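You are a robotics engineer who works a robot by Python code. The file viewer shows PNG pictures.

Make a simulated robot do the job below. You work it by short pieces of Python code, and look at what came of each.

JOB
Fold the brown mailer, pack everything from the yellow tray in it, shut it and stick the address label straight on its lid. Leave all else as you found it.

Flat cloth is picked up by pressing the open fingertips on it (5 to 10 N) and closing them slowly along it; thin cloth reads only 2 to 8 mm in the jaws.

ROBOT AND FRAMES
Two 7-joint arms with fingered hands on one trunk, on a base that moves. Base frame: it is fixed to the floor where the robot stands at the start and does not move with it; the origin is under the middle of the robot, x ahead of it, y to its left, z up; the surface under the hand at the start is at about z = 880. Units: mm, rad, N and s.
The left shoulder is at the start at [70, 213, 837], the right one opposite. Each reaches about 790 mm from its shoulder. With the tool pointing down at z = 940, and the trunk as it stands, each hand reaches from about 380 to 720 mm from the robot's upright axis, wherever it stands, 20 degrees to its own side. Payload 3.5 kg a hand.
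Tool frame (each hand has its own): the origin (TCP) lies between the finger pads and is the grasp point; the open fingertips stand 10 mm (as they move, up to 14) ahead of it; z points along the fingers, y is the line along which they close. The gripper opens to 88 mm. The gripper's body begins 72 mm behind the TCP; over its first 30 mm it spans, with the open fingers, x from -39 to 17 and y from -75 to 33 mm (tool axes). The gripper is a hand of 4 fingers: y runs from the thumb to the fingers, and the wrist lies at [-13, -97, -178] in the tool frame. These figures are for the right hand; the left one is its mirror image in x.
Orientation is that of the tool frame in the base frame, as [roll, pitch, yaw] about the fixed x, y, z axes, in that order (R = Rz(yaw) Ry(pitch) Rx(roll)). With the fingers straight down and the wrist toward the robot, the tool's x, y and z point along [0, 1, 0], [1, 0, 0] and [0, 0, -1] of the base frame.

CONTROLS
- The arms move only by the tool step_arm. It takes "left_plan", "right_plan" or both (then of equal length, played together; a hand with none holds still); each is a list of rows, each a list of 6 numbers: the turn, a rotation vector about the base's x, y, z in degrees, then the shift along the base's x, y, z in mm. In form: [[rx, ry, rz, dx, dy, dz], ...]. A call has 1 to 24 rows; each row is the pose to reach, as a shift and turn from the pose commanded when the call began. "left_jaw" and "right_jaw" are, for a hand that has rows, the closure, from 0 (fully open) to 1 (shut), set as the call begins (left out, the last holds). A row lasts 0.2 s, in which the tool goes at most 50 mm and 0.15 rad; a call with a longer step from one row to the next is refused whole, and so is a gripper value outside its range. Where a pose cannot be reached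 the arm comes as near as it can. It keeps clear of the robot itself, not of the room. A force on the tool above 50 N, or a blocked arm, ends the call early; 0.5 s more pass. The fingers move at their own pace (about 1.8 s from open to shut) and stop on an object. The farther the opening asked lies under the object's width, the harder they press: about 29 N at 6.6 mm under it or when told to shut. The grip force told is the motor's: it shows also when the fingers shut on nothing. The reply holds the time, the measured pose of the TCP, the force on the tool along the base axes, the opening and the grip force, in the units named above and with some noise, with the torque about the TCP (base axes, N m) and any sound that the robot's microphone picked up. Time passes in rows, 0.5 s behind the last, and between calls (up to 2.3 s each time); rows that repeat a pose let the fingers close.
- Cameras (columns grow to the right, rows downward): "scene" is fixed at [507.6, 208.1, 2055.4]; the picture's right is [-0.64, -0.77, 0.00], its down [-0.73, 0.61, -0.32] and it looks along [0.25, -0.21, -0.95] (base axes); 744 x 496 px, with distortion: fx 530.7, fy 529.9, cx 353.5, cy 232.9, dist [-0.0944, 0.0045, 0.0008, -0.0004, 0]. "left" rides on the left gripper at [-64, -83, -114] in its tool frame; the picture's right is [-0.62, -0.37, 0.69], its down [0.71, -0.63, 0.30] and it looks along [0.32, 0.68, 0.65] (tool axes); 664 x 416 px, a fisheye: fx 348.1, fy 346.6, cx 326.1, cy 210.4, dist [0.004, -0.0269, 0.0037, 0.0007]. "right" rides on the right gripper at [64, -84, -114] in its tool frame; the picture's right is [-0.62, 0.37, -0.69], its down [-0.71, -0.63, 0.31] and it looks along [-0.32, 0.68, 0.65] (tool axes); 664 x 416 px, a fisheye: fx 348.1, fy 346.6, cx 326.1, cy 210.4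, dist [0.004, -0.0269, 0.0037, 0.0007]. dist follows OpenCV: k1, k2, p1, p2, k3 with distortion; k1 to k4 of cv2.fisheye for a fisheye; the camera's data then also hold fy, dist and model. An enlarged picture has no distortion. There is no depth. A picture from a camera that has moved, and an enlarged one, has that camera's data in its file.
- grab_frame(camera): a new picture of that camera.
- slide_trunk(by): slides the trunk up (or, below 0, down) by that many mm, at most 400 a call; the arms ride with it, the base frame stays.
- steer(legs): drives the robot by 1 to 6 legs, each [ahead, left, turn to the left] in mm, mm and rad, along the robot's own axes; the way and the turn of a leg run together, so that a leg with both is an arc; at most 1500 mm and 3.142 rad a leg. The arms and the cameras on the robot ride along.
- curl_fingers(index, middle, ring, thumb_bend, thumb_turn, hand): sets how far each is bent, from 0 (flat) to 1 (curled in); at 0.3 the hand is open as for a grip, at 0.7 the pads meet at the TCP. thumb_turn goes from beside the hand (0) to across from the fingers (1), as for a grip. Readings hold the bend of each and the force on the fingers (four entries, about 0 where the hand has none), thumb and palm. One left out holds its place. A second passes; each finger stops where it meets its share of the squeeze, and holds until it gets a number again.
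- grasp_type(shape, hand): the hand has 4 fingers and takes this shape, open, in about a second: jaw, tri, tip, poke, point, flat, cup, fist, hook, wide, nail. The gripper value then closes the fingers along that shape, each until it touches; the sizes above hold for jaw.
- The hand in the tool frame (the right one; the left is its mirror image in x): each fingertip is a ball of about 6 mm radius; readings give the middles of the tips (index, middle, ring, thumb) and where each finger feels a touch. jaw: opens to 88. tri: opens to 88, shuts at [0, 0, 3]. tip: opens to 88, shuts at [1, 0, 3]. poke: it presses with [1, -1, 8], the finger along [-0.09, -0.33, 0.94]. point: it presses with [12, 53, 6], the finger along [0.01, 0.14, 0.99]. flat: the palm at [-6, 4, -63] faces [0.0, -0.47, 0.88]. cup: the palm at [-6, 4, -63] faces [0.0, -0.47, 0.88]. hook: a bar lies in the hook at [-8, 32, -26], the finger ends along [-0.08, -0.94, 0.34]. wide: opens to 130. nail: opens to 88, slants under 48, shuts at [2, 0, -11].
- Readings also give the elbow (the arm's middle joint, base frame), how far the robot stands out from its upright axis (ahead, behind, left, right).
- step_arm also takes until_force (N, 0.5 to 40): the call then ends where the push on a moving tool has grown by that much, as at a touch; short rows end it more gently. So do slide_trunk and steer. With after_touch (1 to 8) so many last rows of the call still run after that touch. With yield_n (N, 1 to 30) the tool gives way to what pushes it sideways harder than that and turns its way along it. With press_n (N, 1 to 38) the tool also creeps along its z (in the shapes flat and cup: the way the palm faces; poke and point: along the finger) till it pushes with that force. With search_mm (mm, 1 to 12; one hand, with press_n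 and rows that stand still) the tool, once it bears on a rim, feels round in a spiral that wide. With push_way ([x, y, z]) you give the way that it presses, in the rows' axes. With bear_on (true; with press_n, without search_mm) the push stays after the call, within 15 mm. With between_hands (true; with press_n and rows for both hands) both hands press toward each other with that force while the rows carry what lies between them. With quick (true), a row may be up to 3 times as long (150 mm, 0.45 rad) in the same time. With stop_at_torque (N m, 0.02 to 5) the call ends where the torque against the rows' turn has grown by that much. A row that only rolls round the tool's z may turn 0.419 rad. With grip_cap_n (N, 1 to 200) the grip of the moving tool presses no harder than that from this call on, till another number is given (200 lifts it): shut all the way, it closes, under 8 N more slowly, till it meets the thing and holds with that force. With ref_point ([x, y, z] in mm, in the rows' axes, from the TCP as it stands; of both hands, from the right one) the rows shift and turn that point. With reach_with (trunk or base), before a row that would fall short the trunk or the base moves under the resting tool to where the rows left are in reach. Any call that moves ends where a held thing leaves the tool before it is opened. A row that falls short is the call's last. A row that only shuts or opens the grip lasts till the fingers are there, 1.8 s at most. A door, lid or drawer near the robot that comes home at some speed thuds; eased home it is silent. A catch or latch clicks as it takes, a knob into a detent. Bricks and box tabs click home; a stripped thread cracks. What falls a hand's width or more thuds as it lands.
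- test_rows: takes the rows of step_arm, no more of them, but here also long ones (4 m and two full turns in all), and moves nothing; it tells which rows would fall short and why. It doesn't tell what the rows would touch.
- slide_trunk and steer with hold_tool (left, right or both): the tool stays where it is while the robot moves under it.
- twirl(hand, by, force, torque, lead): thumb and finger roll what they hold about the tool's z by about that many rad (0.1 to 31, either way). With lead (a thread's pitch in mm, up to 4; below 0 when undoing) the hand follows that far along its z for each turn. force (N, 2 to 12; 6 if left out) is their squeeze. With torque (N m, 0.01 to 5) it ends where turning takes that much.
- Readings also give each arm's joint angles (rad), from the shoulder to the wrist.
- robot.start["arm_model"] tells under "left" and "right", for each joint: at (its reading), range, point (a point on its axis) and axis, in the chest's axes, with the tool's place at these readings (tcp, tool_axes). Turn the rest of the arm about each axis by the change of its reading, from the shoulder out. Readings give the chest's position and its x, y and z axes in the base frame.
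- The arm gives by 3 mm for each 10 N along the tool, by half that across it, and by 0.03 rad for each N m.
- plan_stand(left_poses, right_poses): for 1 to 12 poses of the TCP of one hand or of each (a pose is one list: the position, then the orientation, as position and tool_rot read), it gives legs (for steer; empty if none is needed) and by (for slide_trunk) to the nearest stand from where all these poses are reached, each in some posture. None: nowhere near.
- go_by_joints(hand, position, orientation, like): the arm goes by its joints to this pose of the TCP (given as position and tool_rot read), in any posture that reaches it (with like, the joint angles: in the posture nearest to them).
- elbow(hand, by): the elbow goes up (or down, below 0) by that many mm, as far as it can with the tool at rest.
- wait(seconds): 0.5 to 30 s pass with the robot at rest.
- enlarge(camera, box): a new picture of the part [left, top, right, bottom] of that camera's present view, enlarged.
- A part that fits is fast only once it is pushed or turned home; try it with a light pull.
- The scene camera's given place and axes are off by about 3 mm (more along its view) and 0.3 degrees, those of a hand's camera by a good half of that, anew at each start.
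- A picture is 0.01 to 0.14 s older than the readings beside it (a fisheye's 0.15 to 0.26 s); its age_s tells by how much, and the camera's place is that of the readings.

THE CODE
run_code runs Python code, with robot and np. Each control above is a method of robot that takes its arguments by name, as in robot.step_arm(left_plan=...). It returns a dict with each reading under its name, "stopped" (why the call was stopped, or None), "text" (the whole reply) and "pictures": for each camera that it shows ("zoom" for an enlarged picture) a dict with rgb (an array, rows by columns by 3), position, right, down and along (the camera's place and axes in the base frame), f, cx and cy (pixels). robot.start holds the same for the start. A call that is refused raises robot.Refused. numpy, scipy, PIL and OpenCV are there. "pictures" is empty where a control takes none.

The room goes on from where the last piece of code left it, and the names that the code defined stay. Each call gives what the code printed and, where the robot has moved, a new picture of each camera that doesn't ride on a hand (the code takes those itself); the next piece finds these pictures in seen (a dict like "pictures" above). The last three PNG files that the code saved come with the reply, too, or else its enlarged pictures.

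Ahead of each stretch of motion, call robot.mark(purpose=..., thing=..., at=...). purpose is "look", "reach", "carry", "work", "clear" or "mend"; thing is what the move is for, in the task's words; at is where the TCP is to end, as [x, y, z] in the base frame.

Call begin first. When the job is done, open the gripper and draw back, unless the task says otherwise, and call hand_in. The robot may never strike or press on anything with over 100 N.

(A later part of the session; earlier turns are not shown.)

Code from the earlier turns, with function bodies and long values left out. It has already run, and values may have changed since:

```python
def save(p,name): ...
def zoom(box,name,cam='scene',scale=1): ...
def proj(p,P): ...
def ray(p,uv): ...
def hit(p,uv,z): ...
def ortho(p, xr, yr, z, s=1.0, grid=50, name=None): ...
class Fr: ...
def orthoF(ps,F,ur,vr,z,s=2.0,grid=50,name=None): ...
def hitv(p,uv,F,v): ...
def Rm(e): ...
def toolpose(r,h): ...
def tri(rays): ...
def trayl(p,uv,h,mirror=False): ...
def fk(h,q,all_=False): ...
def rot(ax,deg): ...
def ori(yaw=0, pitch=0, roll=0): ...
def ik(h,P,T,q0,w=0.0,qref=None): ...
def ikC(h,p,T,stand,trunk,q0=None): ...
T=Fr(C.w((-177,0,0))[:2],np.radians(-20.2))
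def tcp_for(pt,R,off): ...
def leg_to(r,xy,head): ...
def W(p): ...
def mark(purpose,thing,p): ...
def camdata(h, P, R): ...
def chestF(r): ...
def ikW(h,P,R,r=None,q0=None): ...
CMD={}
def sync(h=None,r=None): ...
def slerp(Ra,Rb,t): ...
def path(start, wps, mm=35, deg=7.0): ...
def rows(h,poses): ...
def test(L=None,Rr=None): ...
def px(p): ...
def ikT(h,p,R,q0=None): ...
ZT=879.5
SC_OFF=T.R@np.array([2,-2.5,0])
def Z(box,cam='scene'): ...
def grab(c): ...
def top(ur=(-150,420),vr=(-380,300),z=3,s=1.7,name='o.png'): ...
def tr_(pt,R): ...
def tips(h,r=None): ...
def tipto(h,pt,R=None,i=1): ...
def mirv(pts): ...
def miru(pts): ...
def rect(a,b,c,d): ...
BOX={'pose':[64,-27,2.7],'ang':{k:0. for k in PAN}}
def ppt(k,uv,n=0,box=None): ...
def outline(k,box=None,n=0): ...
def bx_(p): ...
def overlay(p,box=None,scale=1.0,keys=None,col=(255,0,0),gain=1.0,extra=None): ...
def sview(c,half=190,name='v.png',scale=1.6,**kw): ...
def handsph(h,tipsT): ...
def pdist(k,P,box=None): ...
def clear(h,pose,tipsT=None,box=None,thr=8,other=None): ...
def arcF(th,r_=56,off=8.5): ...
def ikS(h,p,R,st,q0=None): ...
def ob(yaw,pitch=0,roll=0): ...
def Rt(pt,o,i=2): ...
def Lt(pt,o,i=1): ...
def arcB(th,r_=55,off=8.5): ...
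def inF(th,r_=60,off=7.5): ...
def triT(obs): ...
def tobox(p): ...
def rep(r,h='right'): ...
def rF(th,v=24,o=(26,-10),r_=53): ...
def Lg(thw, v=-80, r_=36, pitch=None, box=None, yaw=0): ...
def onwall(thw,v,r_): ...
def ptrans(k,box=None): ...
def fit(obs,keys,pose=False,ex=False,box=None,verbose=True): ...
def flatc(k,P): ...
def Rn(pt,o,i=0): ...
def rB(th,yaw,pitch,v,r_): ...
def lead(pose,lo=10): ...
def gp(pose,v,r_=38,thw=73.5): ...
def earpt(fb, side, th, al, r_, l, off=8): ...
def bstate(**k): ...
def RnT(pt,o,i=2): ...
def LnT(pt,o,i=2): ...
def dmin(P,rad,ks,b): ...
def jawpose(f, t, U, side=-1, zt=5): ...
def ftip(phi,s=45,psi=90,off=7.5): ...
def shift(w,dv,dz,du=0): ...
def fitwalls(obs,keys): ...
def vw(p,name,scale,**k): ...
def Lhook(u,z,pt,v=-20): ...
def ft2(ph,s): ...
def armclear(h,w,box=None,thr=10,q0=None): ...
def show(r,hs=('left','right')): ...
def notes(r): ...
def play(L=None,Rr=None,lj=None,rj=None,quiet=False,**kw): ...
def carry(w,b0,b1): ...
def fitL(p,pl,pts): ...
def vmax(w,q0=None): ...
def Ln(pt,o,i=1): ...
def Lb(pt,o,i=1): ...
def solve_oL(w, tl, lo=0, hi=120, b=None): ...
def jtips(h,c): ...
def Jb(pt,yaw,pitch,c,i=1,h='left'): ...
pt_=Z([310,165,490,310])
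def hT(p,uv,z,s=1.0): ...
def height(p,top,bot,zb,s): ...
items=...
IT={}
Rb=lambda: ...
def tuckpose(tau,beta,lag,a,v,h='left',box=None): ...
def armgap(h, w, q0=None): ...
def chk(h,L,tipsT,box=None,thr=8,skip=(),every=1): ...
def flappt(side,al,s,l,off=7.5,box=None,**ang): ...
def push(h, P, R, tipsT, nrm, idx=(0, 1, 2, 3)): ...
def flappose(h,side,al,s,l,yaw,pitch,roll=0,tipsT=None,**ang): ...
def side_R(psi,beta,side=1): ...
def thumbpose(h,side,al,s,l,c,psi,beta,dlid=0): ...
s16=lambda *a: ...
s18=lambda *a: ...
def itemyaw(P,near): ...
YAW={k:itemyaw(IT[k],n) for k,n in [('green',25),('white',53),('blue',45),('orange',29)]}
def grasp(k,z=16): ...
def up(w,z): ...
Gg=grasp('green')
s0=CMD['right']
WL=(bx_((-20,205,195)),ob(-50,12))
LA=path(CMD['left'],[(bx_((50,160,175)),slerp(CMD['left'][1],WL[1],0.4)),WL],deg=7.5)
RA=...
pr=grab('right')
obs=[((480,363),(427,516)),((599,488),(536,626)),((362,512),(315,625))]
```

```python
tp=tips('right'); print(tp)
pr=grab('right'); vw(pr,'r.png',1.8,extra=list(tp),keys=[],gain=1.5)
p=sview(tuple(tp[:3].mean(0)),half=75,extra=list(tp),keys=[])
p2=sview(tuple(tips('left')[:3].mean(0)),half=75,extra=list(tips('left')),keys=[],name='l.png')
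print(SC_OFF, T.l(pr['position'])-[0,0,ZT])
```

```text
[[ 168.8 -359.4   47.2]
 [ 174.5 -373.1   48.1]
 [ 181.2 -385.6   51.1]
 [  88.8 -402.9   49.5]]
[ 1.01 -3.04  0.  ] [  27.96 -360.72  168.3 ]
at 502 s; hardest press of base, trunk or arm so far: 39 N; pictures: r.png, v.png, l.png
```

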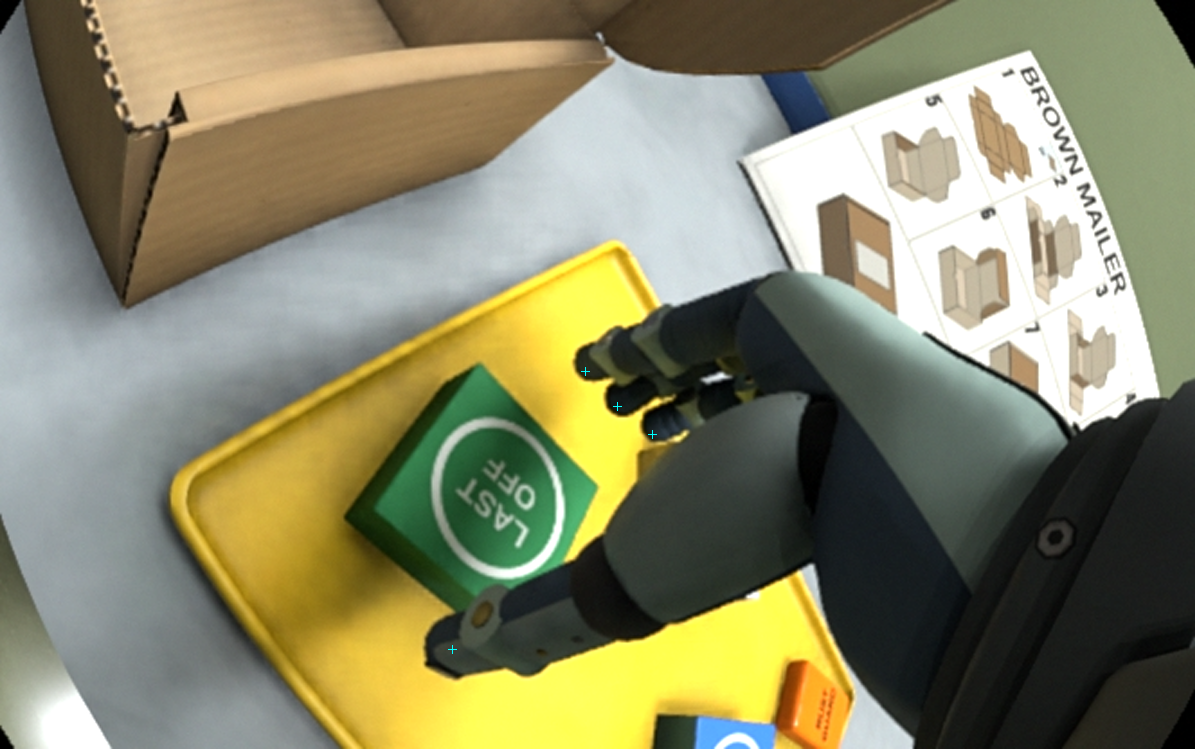

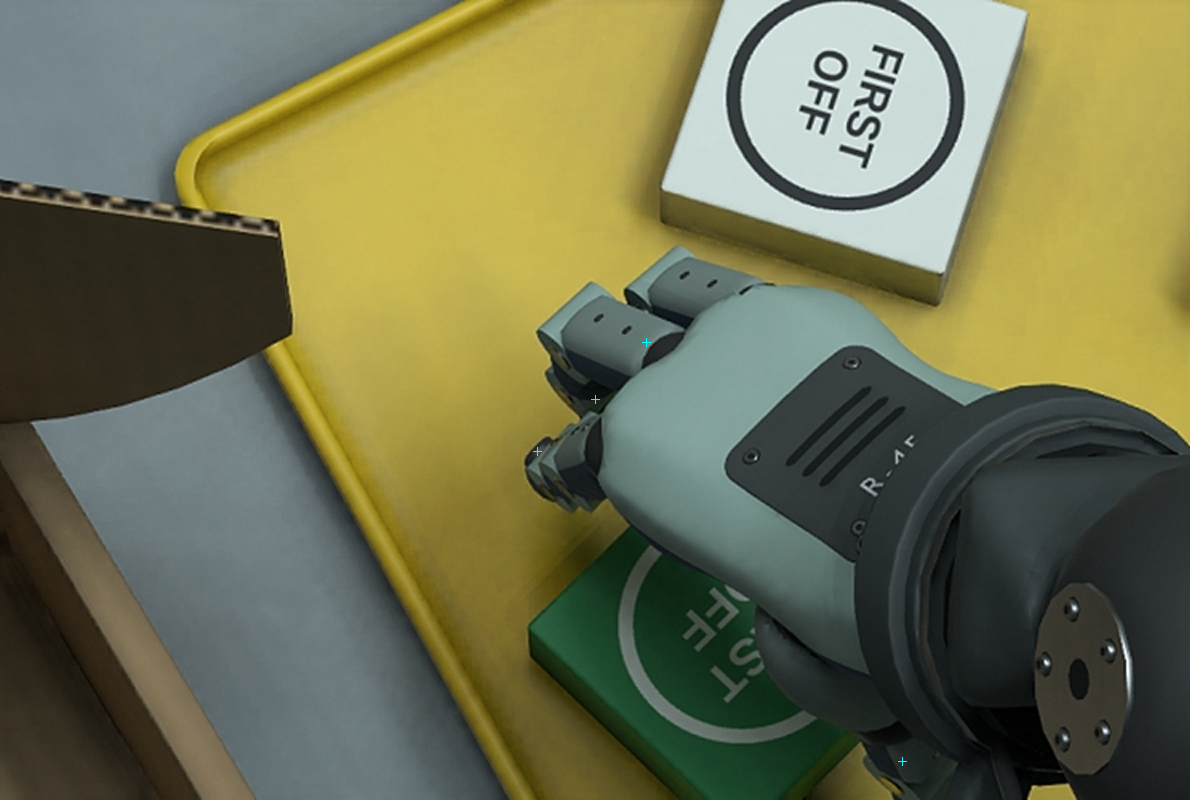

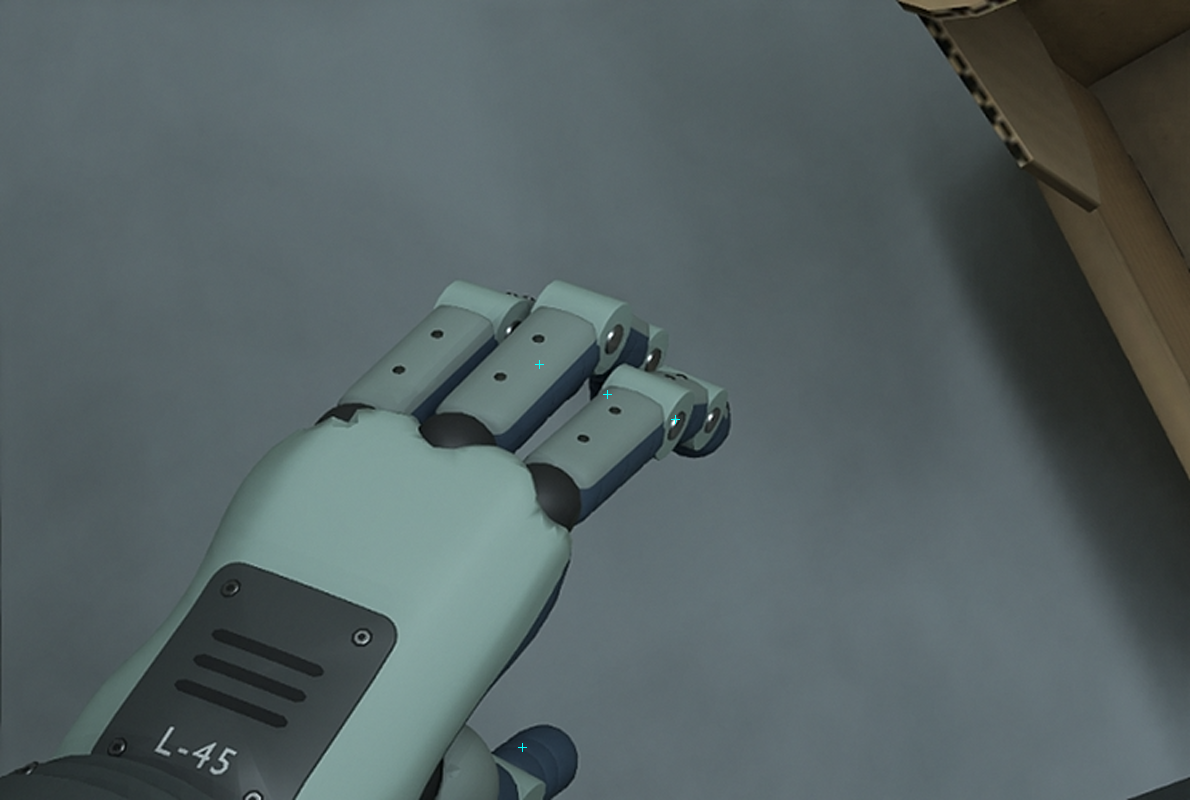

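```python
dT=np.array([3.5,2.2,0]); SC_OFF=SC_OFF+T.R@dT
BOX['pose'][0]+=dT[0]; BOX['pose'][1]+=dT[1]
for k in IT: IT[k]=IT[k]+dT+[1,0.5,0]
Gg=grasp('green')
Rr=path(CMD['right'],[(up(Gg,36)[0],Gg[1],18),(Gg[0],Gg[1],11)])
r=play(Rr=Rr,quiet=True)
r=play(Rr=[Gg]*3,rj=1,grip_cap_n=16); print(r['right_fingertips'])
f0=np.array(r['right_ft_force'])
r=play(Rr=path(Gg,[(up(Gg,30)[0],None,14),(up(Gg,60)[0],None,30)])); print(r['right_fingertips'],r['right_ft_force'])
pr=grab('right'); vw(pr,'r.png',1.8,keys=[],gain=1.3)
p=sview((130,-280,30),half=190)
```

```text
t 504.7 stopped None
  right T [ 134.  -382.5   14.8] y [ 0.91  0.42 -0.  ] z [ 0. -0. -1.] F [ 0.4 -0.7  1.3] w 55.2 g 15.8 ff [3.8, 3.2, 0.9, 0.0, 7.3, 0.1] elbow [-146. -605.  301.]
  > right_touch: [[5.2, 29.3, 3.4], [-7.2, 30.9, 5.1], [-23.1, 28.7, -0.2], [-0.6, -28.9, 2.7]]
[[5.5, 33.3, 3.5], [-9.3, 34.3, 2.6], [-22.7, 34.3, 0.4], [-0.2, -32.7, 2.6]]
   dev right [ 2.7 -1.5 -1.7]
t 505.7 stopped None
  right T [ 136.1 -382.5   58.3] y [ 0.91  0.42 -0.  ] z [-0. -0. -1.] F [ 0.6 -0.8 -1. ] w 52.9 g 16.0 ff [7.8, 5.0, 1.5, 0.0, 14.5, 0.0] elbow [-159. -599.  317.]
  > right_touch: [[4.5, 29.2, 4.9], [-10.1, 28.9, 2.9], [-22.7, 28.5, 0.3], [1.1, -28.7, 3.1]]
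[[5.5, 33.3, 3.5], [-10.5, 32.7, 3.0], [-22.7, 33.2, 0.0], [1.7, -33.0, 2.6]] [0.3, -1.0, -1.0]
at 506 s; hardest press of base, trunk or arm so far: 39 N; pictures: scene, r.png, v.png
```

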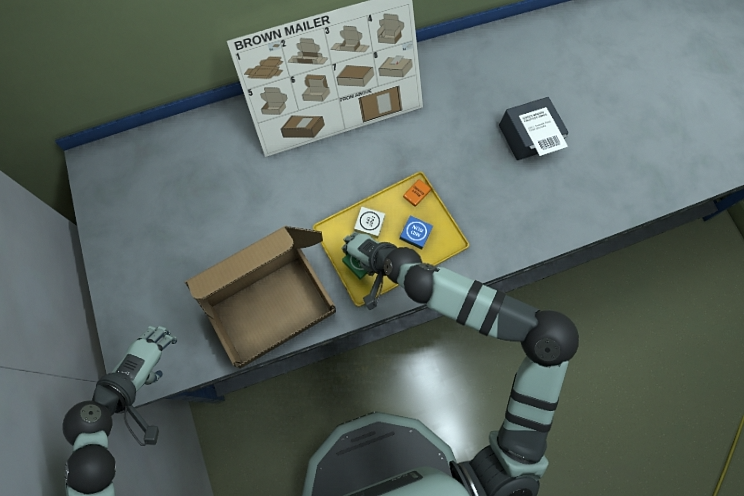

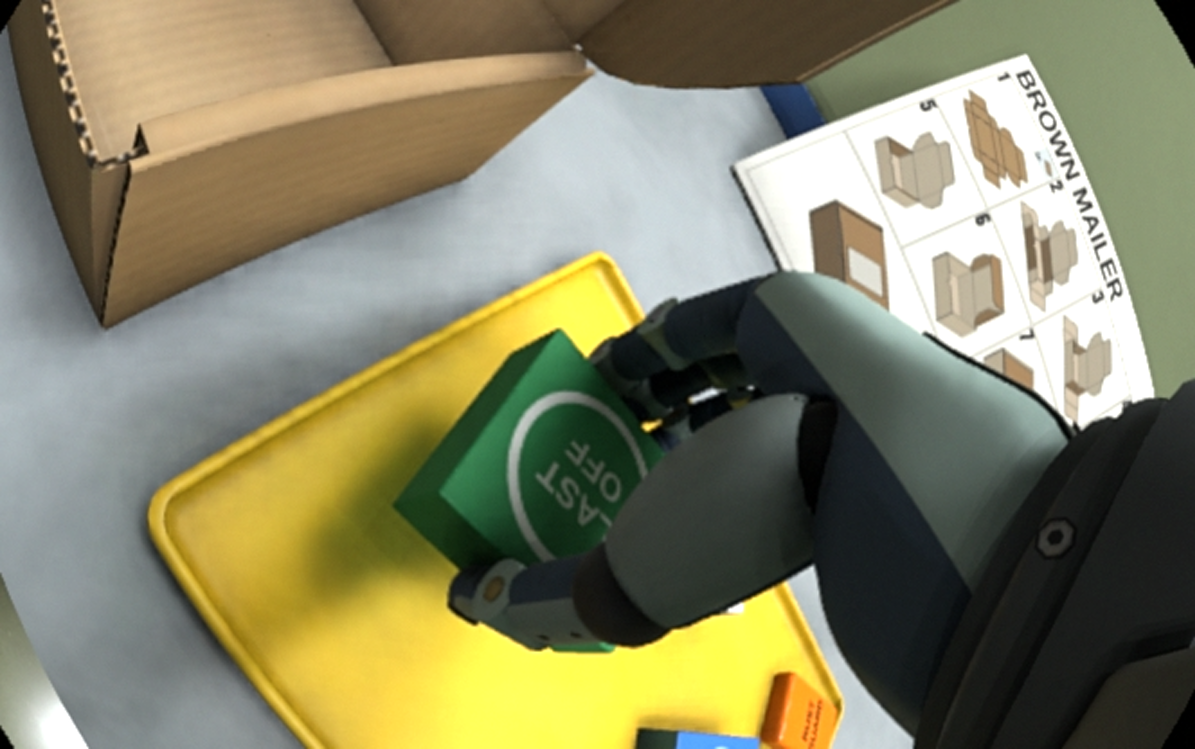

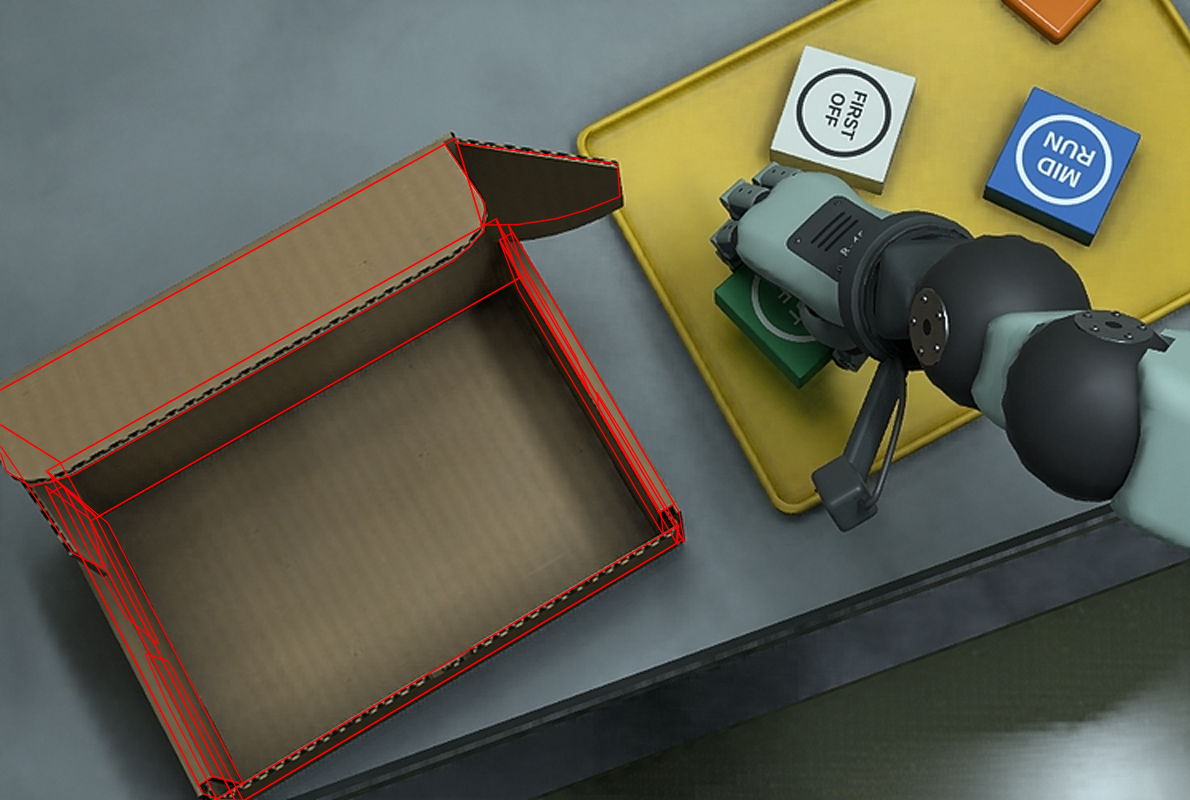

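```python
def placepose(u,v,z=17): 
    R=ob(0,0); return (bx_((u,v,z))+3*R[:,0],R)
def carry_in(Pp,via=None):
    s=CMD['right']; b=tobox(s[0]); pb=tobox(Pp[0]); wps=[]
    if via: wps+=via
    wps+=[(bx_((-30,-172,110)),slerp(s[1],Pp[1],0.7),40),(bx_((-26,-100,112)),Pp[1],40)]
    if pb[1]>-30: wps+=[(bx_((-8,pb[1]-22,96)),Pp[1],42)]
    wps+=[(bx_((pb[0]-5,pb[1],72)),Pp[1],26),(up(Pp,Pp[0][2]+16)[0],Pp[1],22),(Pp[0],Pp[1],8)]
    return path(s,wps)
Pg=placepose(12,64)
Rr=carry_in(Pg); chk('right',Rr,jtips('right',0.38),thr=10)
```

```text
0 [ -25. -194.   85.] e 0 vmax -394 gap 446 {} {}
1 [ -30. -172.  110.] e 0 vmax -368 gap 414 {} {}
2 [ -28. -136.  111.] e 0 vmax -331 gap 374 {} {}
3 [ -26. -100.  112.] e 0 vmax -293 gap 335 {} {}
4 [-22. -64. 108.] e 0 vmax -256 gap 300 {} {}
5 [-17. -28. 104.] e 0 vmax -220 gap 265 {} {}
6 [-13.   9. 100.] e 0 vmax -184 gap 230 {} {}
7 [-8. 45. 96.] e 0 vmax -147 gap 195 {} {}
8 [-0. 56. 84.] e 3 vmax -138 gap 188 {} {}
9 [ 7. 67. 72.] e 9 vmax -132 gap 182 {} {}
10 [ 9. 67. 52.] e 8 vmax -131 gap 189 {} {}
11 [12. 67. 33.] e 7 vmax -129 gap 198 {} {}
12 [12. 67. 25.] e 6 vmax -129 gap 202 {} {}
13 [12. 67. 17.] e 6 vmax -128 gap 206 {'base:idx': 6, 'base:thumb': 6, 'base:mid': 5, 'base:ring': 8, 'table:idx': 9, 'table:thumb': 9, 'table:mid': 8} {}
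at 506 s; hardest press of base, trunk or arm so far: 39 N; pictures: none, as the robot has not moved
```

```python
t=test(Rr=Rr)
for yaw,pt,ro in [(0,0,0),(5,0,0),(8,0,0),(0,0,3),(4,0,3),(0,-5,0),(0,5,0)]:
    R=ob(yaw,pt,ro); o=[]
    for z in (72,17):
        q,e,pts=ikT('right',bx_((12,66,z)),R); o.append((round(e,1),q.round(2).tolist()))
    print(yaw,pt,ro,o)
print(robot.start['arm_model']['right']['range'])
```

```text
right hand would fall short: row 9, 10, 11, 12, 13, 14 (row 9: the arm would meet the robot's body; short by 16.0 mm and 0.0 rad; the last pose is in reach with the trunk moved by 100.0 mm; with reach_with the robot looks for a place from which the rows are in reach)
right fingertips at the last pose, as now bent (base frame): [[855.0, 269.0, 892.0], [852.0, 254.0, 893.0], [850.0, 241.0, 896.0], [789.0, 275.0, 893.0]]
0 0 0 [(np.float64(10.5), [2.1, -0.36, 1.45, 0.86, 1.29, -0.01, -0.5]), (np.float64(5.3), [1.91, -0.36, 1.58, 0.86, 1.33, 0.24, -0.56])]
5 0 0 [(np.float64(5.2), [2.11, -0.36, 1.41, 0.85, 1.24, -0.08, -0.56]), (np.float64(0.1), [1.98, -0.36, 1.43, 0.89, 1.23, 0.07, -0.57])]
8 0 0 [(np.float64(2.3), [2.13, -0.36, 1.37, 0.85, 1.2, -0.14, -0.6]), (np.float64(0.0), [2.13, -0.36, 1.15, 1.03, 0.99, -0.18, -0.38])]
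0 0 3 [(np.float64(4.5), [2.11, -0.36, 1.42, 0.85, 1.25, -0.07, -0.47]), (np.float64(0.0), [2.03, -0.36, 1.34, 0.94, 1.18, -0.01, -0.39])]
4 0 3 [(np.float64(0.6), [2.13, -0.36, 1.36, 0.86, 1.19, -0.15, -0.5]), (np.float64(0.0), [2.17, -0.36, 1.08, 1.07, 0.93, -0.22, -0.23])]
0 -5 0 [(np.float64(18.8), [2.15, -0.36, 1.34, 0.86, 1.22, -0.2, -0.46]), (np.float64(13.3), [1.95, -0.36, 1.49, 0.84, 1.3, 0.07, -0.55])]
0 5 0 [(np.float64(2.7), [2.06, -0.36, 1.54, 0.89, 1.33, 0.16, -0.5]), (np.float64(0.0), [2.03, -0.36, 1.35, 1.01, 1.2, 0.12, -0.35])]
[[-1.15192, 2.96706], [-0.40143, 2.56563], [-2.56563, 2.56563], [0.03491, 2.51327], [-1.46608, 1.46608], [-2.00713, 2.00713], [-3.00197, 3.00197]]
at 506 s; hardest press of base, trunk or arm so far: 39 N; pictures: scene
```

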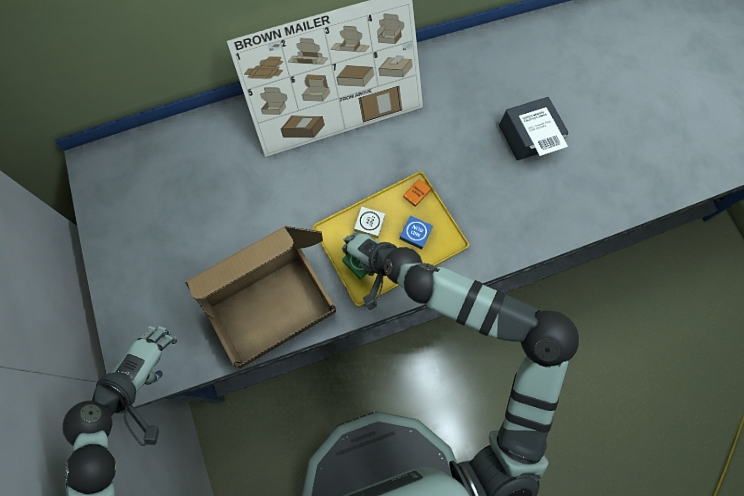

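```python
def placepose(u,v,z=17,yaw=8,pt=2,ro=2): 
    R=ob(yaw,pt,ro); return (bx_((u,v,z))+3*R[:,0],R)
Pg=placepose(10,62,17.5)
s=CMD['right']
Rr=path(s,[(bx_((-30,-172,110)),s[1],40),(bx_((-26,-100,112)),s[1],40),(bx_((-10,20,94)),ob(13,3,3),42),(bx_((3,56,62)),ob(12,3,3),26),(up(Pg,33)[0],Pg[1],20),(Pg[0],Pg[1],8)])
t=test(Rr=Rr); chk('right',Rr[-8:],jtips('right',0.38),thr=10)
```

```text
every row is in reach
right fingertips at the last pose, as now bent (base frame): [[852.0, 272.0, 894.0], [852.0, 257.0, 894.0], [851.0, 244.0, 897.0], [786.0, 269.0, 892.0]]
0 [-15. -20. 100.] e 0 vmax -231 gap 287 {} {}
1 [-10.  20.  94.] e 0 vmax -194 gap 253 {} {}
2 [-3. 38. 78.] e 0 vmax -175 gap 239 {} {}
3 [ 3. 56. 62.] e 0 vmax -155 gap 226 {} {}
4 [ 6. 60. 47.] e 0 vmax -147 gap 223 {} {}
5 [10. 65. 33.] e 0 vmax -138 gap 220 {} {}
6 [10. 65. 25.] e 0 vmax -138 gap 223 {} {}
7 [10. 65. 18.] e 0 vmax -138 gap 227 {'base:idx': 8, 'base:thumb': 6, 'base:mid': 6, 'base:ring': 9, 'table:thumb': 9, 'table:mid': 9} {}
at 506 s; hardest press of base, trunk or arm so far: 39 N; pictures: scene
```

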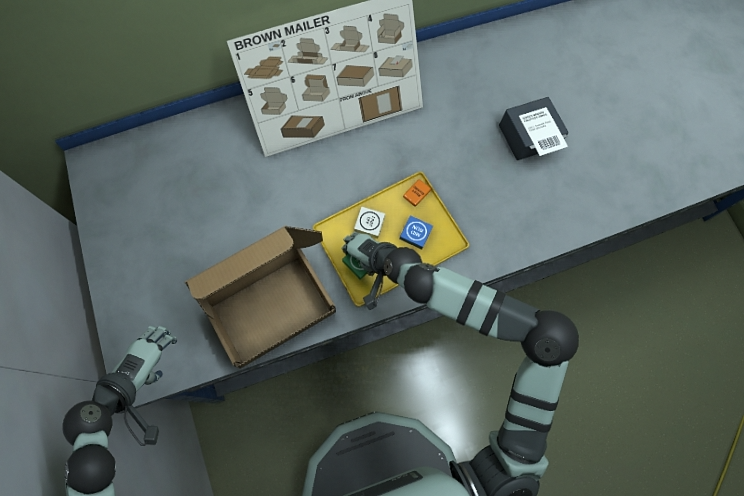

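```python
mark('carry','green item LAST OFF',Pg[0])
r=play(Rr=Rr)
Gw=grasp('white')
def go_out(Gn,zc=106):
    s=CMD['right']; b=tobox(s[0]); wps=[(up(s,max(46,s[0][2]+22))[0]+Rb()@[-1,-2,0],s[1],16)]
    if b[1]>30: wps+=[(bx_((-10,20,94)),ob(13,3,3),36)]
    else: wps+=[(bx_((-14,max(b[1]-14,-66),98)),s[1],30)]
    wps+=[(bx_((-28,-100,zc)),slerp(s[1],Gn[1],0.25),42),(bx_((-34,-175,zc-4)),slerp(s[1],Gn[1],0.55),42)]
    g=tobox(Gn[0]); wps+=[(bx_((g[0]-25,g[1]+20,80)),Gn[1],42),(up(Gn,52)[0],Gn[1],26)]
    return path(s,wps)
if not r['stopped']:
    mark('clear','green item LAST OFF',up(Pg,46)[0])
    Rr=go_out(Gw); chk('right',Rr,jtips('right',0.2),thr=10,every=2)
    r=play(Rr=[Pg]+Rr[:2],rj=0.2)
    p=sview((130,-250,30),half=190)
```

```text
t 509.3 stopped None
  right T [ 108.3 -100.4   18.1] y [0.94 0.33 0.04] z [ 0.02  0.05 -1.  ] F [ 0.3 -0.1 -0.9] w 53.2 g 15.6 ff [7.6, 4.8, 2.0, 0.0, 14.4, 0.0] elbow [-139. -368.  281.]
  > right_touch: [[4.7, 29.2, 3.8], [-8.8, 29.1, 2.9], [-22.8, 29.2, -0.5], [0.1, -28.8, 3.5]]
0 [ 9. 64. 32.] e 0 vmax -139 gap 221 {} {}
2 [-1. 41. 70.] e 0 vmax -167 gap 233 {} {}
4 [-16. -20.  98.] e 0 vmax -234 gap 291 {} {}
6 [ -28. -100.  106.] e 0 vmax -314 gap 368 {} {}
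8 [ -34. -175.  102.] e 0 vmax -395 gap 456 {} {}
10 [  12. -238.   87.] e 0 vmax -453 gap 532 {} {}
12 [  48. -280.   66.] e 0 vmax -488 gap 578 {} {}
13 [  60. -290.   52.] e 0 vmax -496 gap 582 {} {}
   dev right [1.1 3.8 0.8]
t 511.1 stopped None
  right T [107.2 -98.1  46.8] y [0.94 0.34 0.04] z [ 0.02  0.05 -1.  ] F [-0.1  0.4 -0.7] w 71.8 g 0.0 ff [0.0, 0.0, 0.0, 0.0, 0.0, 0.1] elbow [-145. -373.  295.]
at 511 s; hardest press of base, trunk or arm so far: 39 N; pictures: scene, v.png
```

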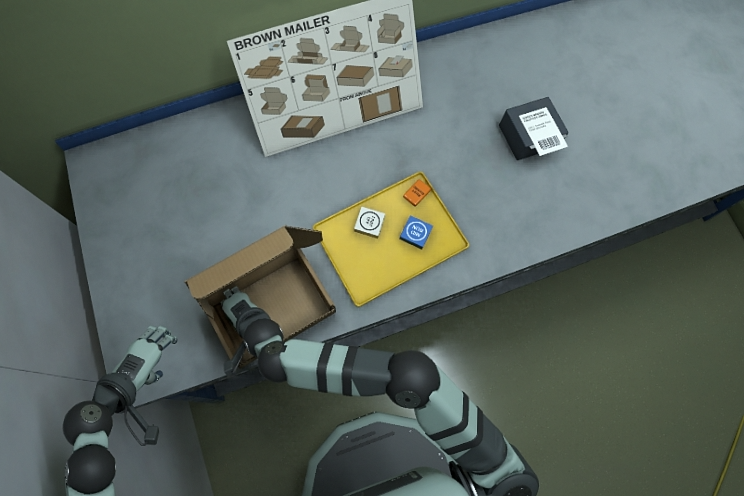

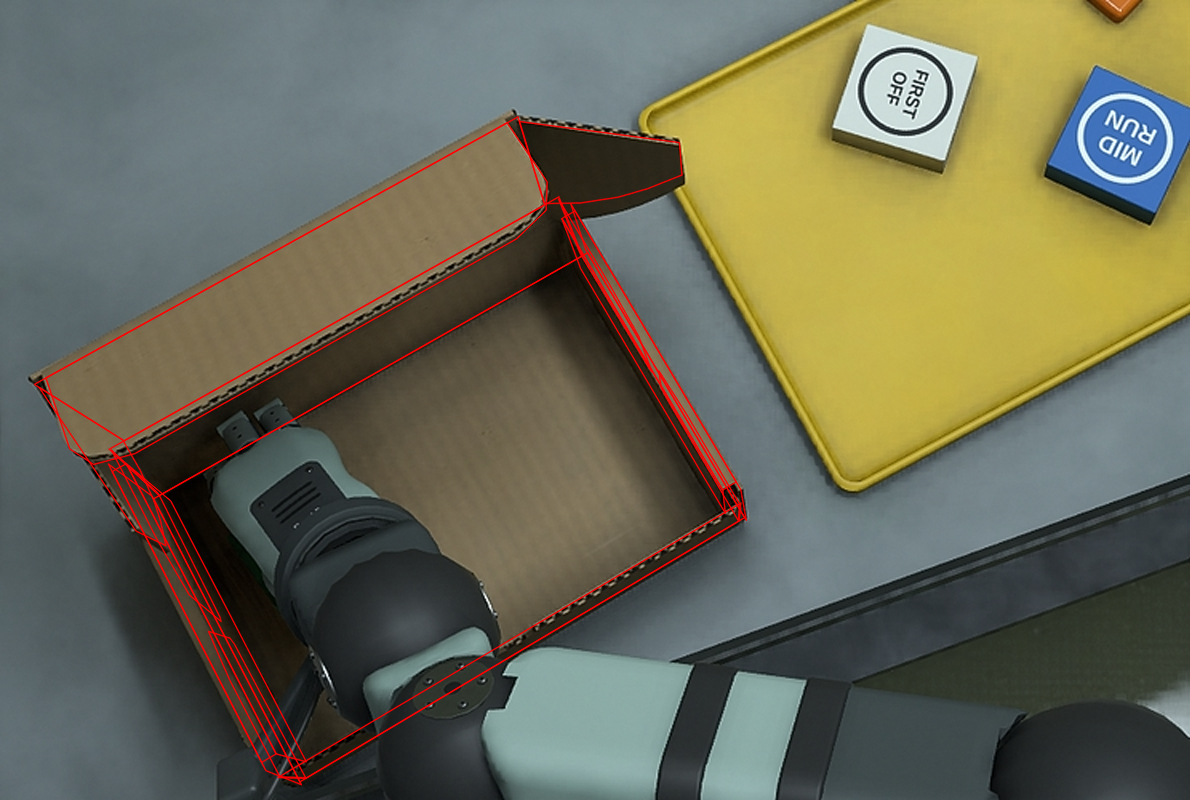

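```python
mark('reach','white item FIRST OFF',Gw[0])
Rr2=Rr[2:]+path(Rr[-1],[(up(Gw,34)[0],Gw[1],18),(up(Gw,16.5)[0],Gw[1],10)])
r=play(Rr=Rr2,rj=0.1)
Gw=CMD['right']
r=play(Rr=[Gw]*2,rj=1,grip_cap_n=16); print(r['right_fingertips'])
p=sview((130,-250,30),half=190)
```

```text
t 514.6 stopped None
  right T [ 228.1 -437.4   15.9] y [0.6 0.8 0. ] z [-0.  0. -1.] F [-0.8 -0.1  0.2] w 80.3 g 0.0 ff [0.0, 0.0, 0.1, 0.0, 0.0, 0.0] elbow [-105. -571.  244.]
   dev right [ 2.7  0.4 -0.3]
t 516.5 stopped None
  right T [ 228.3 -437.3   16.2] y [0.6 0.8 0. ] z [-0.  0. -1.] F [-0.5  0.4  0. ] w 58.6 g 14.5 ff [0.0, 0.0, 0.1, 0.0, 0.4, 0.0] elbow [-105. -571.  244.]
  > right_touch: [-, -, -, [0.2, -31.5, 3.1]]
[[4.8, 33.2, 4.2], [-9.4, 33.1, 4.2], [-22.9, 33.4, -0.1], [-0.5, -36.8, 3.2]]
at 516 s; hardest press of base, trunk or arm so far: 39 N; pictures: scene, v.png
```

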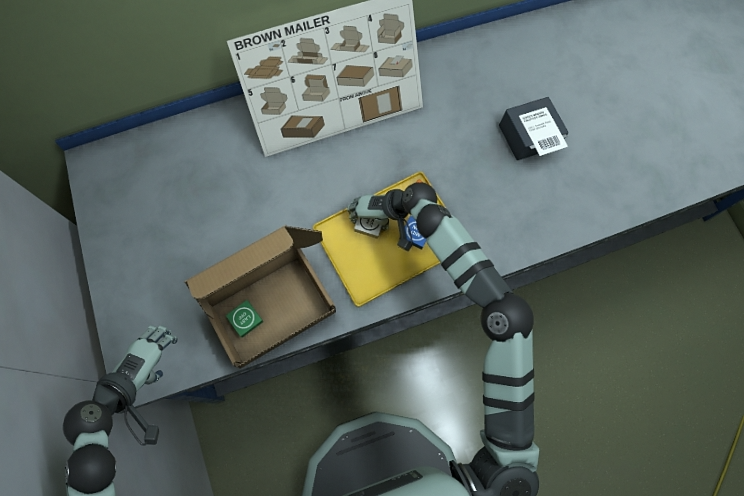

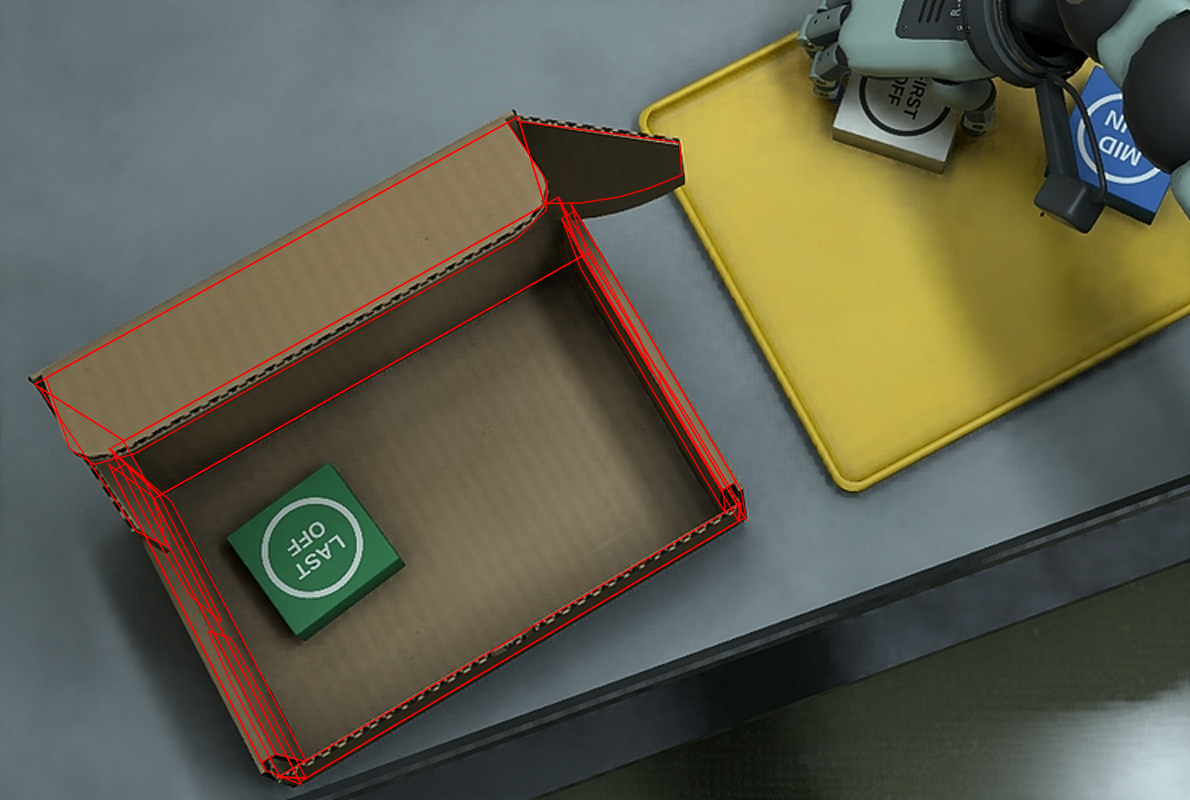

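```python
Pgr=np.array([tobox(hT(p,q,23,1.6)) for q in [(329,462),(403,553),(298,626),(227,536)]]); print(Pgr.round(0),Pgr.mean(0).round(1),itemyaw(Pgr,8))
c=Pgr.mean(0)
Pw=placepose(c[0]+1,c[1]-64,16,8,0,0)
s=CMD['right']
r=play(Rr=path(s,[(up(s,26)[0],None,6)]),quiet=True); print(r['right_gripper_width'],r['right_finger forces'],r['right_fingertips'])
if 50<r['right_gripper_width']<58:
    g=tobox(s[0])
    Rr=path(CMD['right'],[(up(s,52)[0],s[1],26),(bx_((-6,-235,92)),slerp(s[1],Pw[1],0.45),40),(bx_((-32,-172,110)),slerp(s[1],Pw[1],0.75),40),(bx_((-26,-100,112)),Pw[1],40),(bx_((-6,-25,88)),Pw[1],40),(up(Pw,46)[0],Pw[1],26),(up(Pw,26)[0],Pw[1],20),(Pw[0],Pw[1],6)])
    mark('carry','white item FIRST OFF',Pw[0])
    r=play(Rr=Rr)
    pr=grab('right'); vw(pr,'r.png',1.8,keys=[],gain=1.3); pl=grab('left'); vw(pl,'l.png',1.8,keys=[],gain=1.3)
```

```text
[[ 43.  37.  23.]
 [-13.  27.  23.]
 [-18.  84.  23.]
 [ 36.  94.  23.]] [12.1 60.6 23. ] 7.824486312922675
53.0 [8.7, 5.2, 1.9, 0.1, 15.6, 0.1] [[5.6, 31.0, 3.0], [-9.5, 30.5, 3.2], [-22.9, 31.1, 0.2], [0.9, -34.9, 2.8]]
t 521.9 stopped None
  right T [ 122.6 -161.8   14.4] y [ 0.94  0.33 -0.  ] z [-0.  0. -1.] F [ 0.2  0.2 -0.9] w 52.9 g 15.7 ff [8.7, 5.2, 2.0, 0.0, 15.8, 0.0] elbow [-126. -410.  293.]
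  > right_touch: [[4.7, 27.9, 3.2], [-10.4, 29.0, 3.2], [-22.9, 27.0, 1.0], [0.4, -30.2, 3.2]]
at 522 s; hardest press of base, trunk or arm so far: 39 N; pictures: scene, r.png, l.png
```

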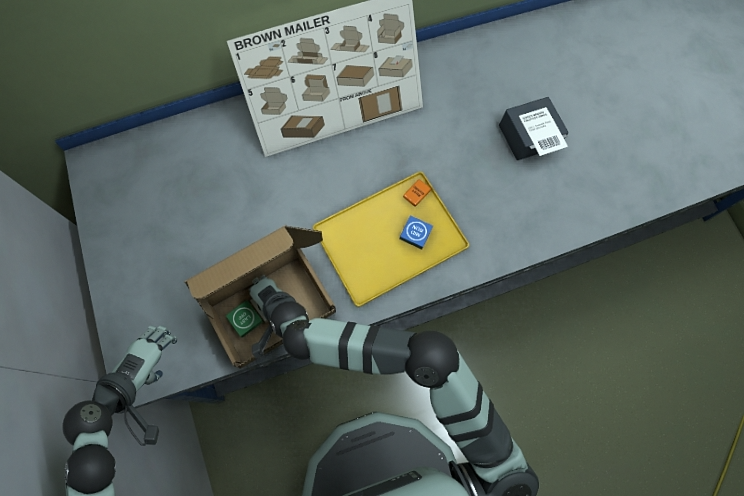

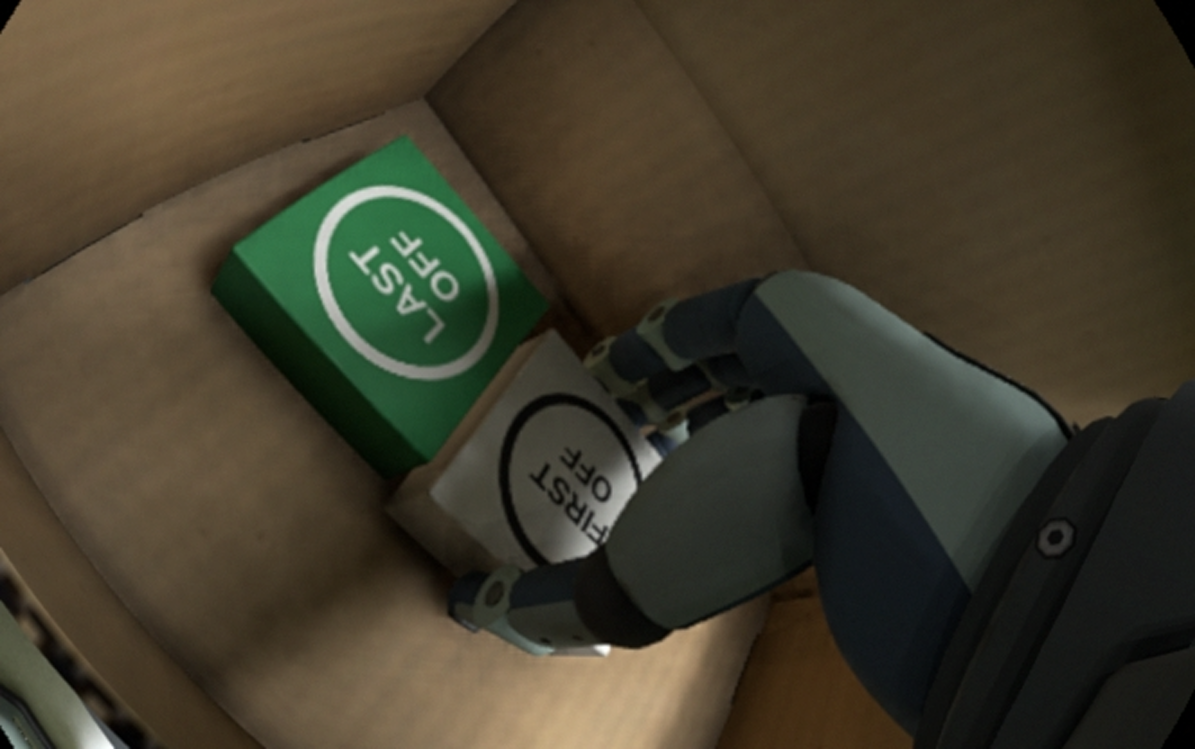

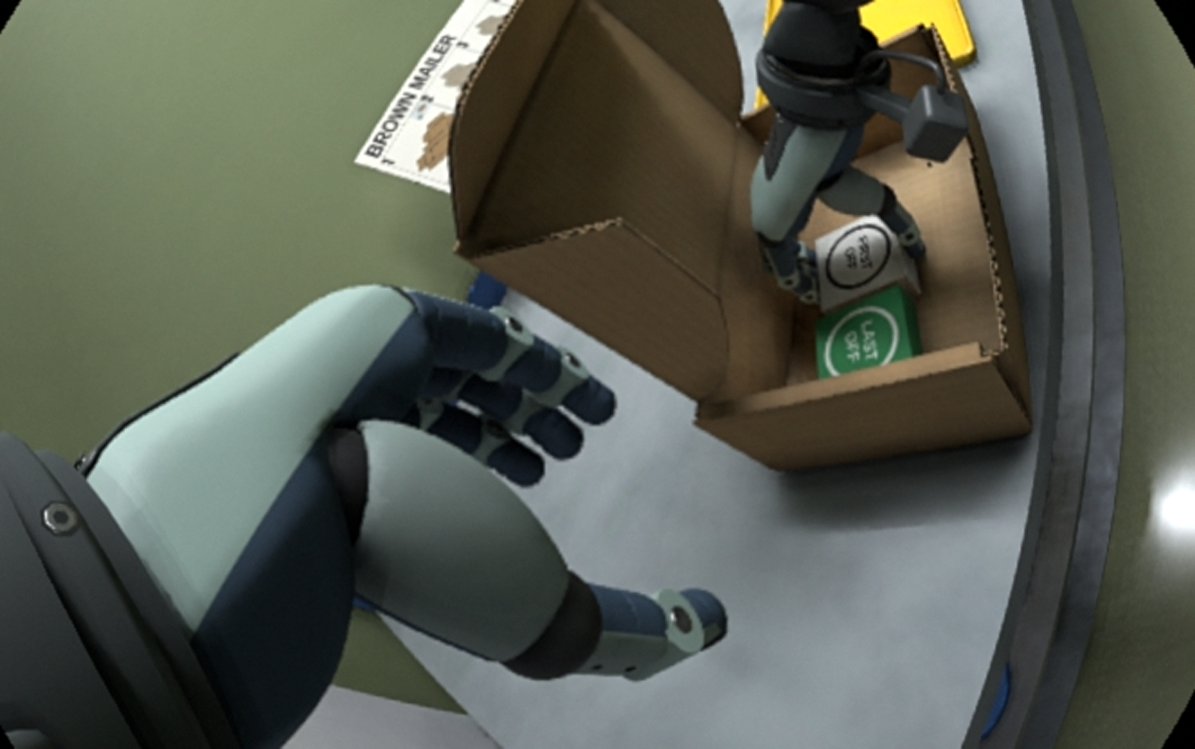

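```python
Gb=grasp('blue',16.5); Gb=(Gb[0]-1.5*Gb[1][:,1],Gb[1])
Rr=go_out(Gb)+path(up(Gb,52),[(up(Gb,34)[0],Gb[1],18),(Gb[0],Gb[1],10)])
chk('right',Rr,jtips('right',0.15),thr=10,every=3)
mark('clear','white item FIRST OFF',Rr[1][0])
r=play(Rr=[CMD['right']]+Rr[:2],rj=0.2,quiet=True)
mark('reach','blue item MID RUN',Gb[0])
r=play(Rr=Rr[2:],rj=0.1)
r=play(Rr=[Gb]*4,rj=1,grip_cap_n=16); print(r['right_fingertips'])
p=sview((130,-280,30),half=210)
```

```text
0 [12. -1. 31.] e 0 vmax -197 gap 273 {'B:mid': 9, 'B:ring': 10} {}
3 [-14. -14.  98.] e 0 vmax -215 gap 266 {} {}
6 [ -28. -100.  106.] e 0 vmax -307 gap 359 {} {}
9 [ -36. -210.   98.] e 0 vmax -425 gap 484 {} {}
12 [ -40. -315.   84.] e 0 vmax -534 gap 599 {} {}
15 [ -17. -370.   52.] e 0 vmax -585 gap 659 {} {}
18 [ -17. -370.   16.] e 0 vmax -585 gap 666 {'table:idx': 8, 'table:thumb': 9, 'table:mid': 8} {}
t 528.0 stopped None
  right T [ 167.7 -531.1   16.3] y [0.71 0.7  0.  ] z [ 0.  0. -1.] F [-0.5  0.5  0.1] w 79.5 g 0.0 ff [0.0, 0.1, 0.0, 0.0, 0.0, 0.0] elbow [-168. -665.  265.]
   dev right [ 2.3  1.1 -0.7]
t 530.4 stopped None
  right T [ 168.  -530.5   15.8] y [0.71 0.7  0.  ] z [ 0.  0. -1.] F [ 0.7  0.8 -1. ] w 52.8 g 15.8 ff [7.5, 4.7, 2.4, 0.0, 14.6, 0.0] elbow [-169. -660.  265.]
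  > right_touch: [[4.4, 28.3, 4.5], [-9.3, 28.4, 2.6], [-22.3, 27.6, -0.3], [0.1, -30.1, 2.5]]
[[4.2, 31.6, 4.6], [-9.4, 31.9, 3.4], [-22.6, 32.1, -0.8], [0.6, -33.9, 3.4]]
at 530 s; hardest press of base, trunk or arm so far: 39 N; pictures: scene, v.png
```

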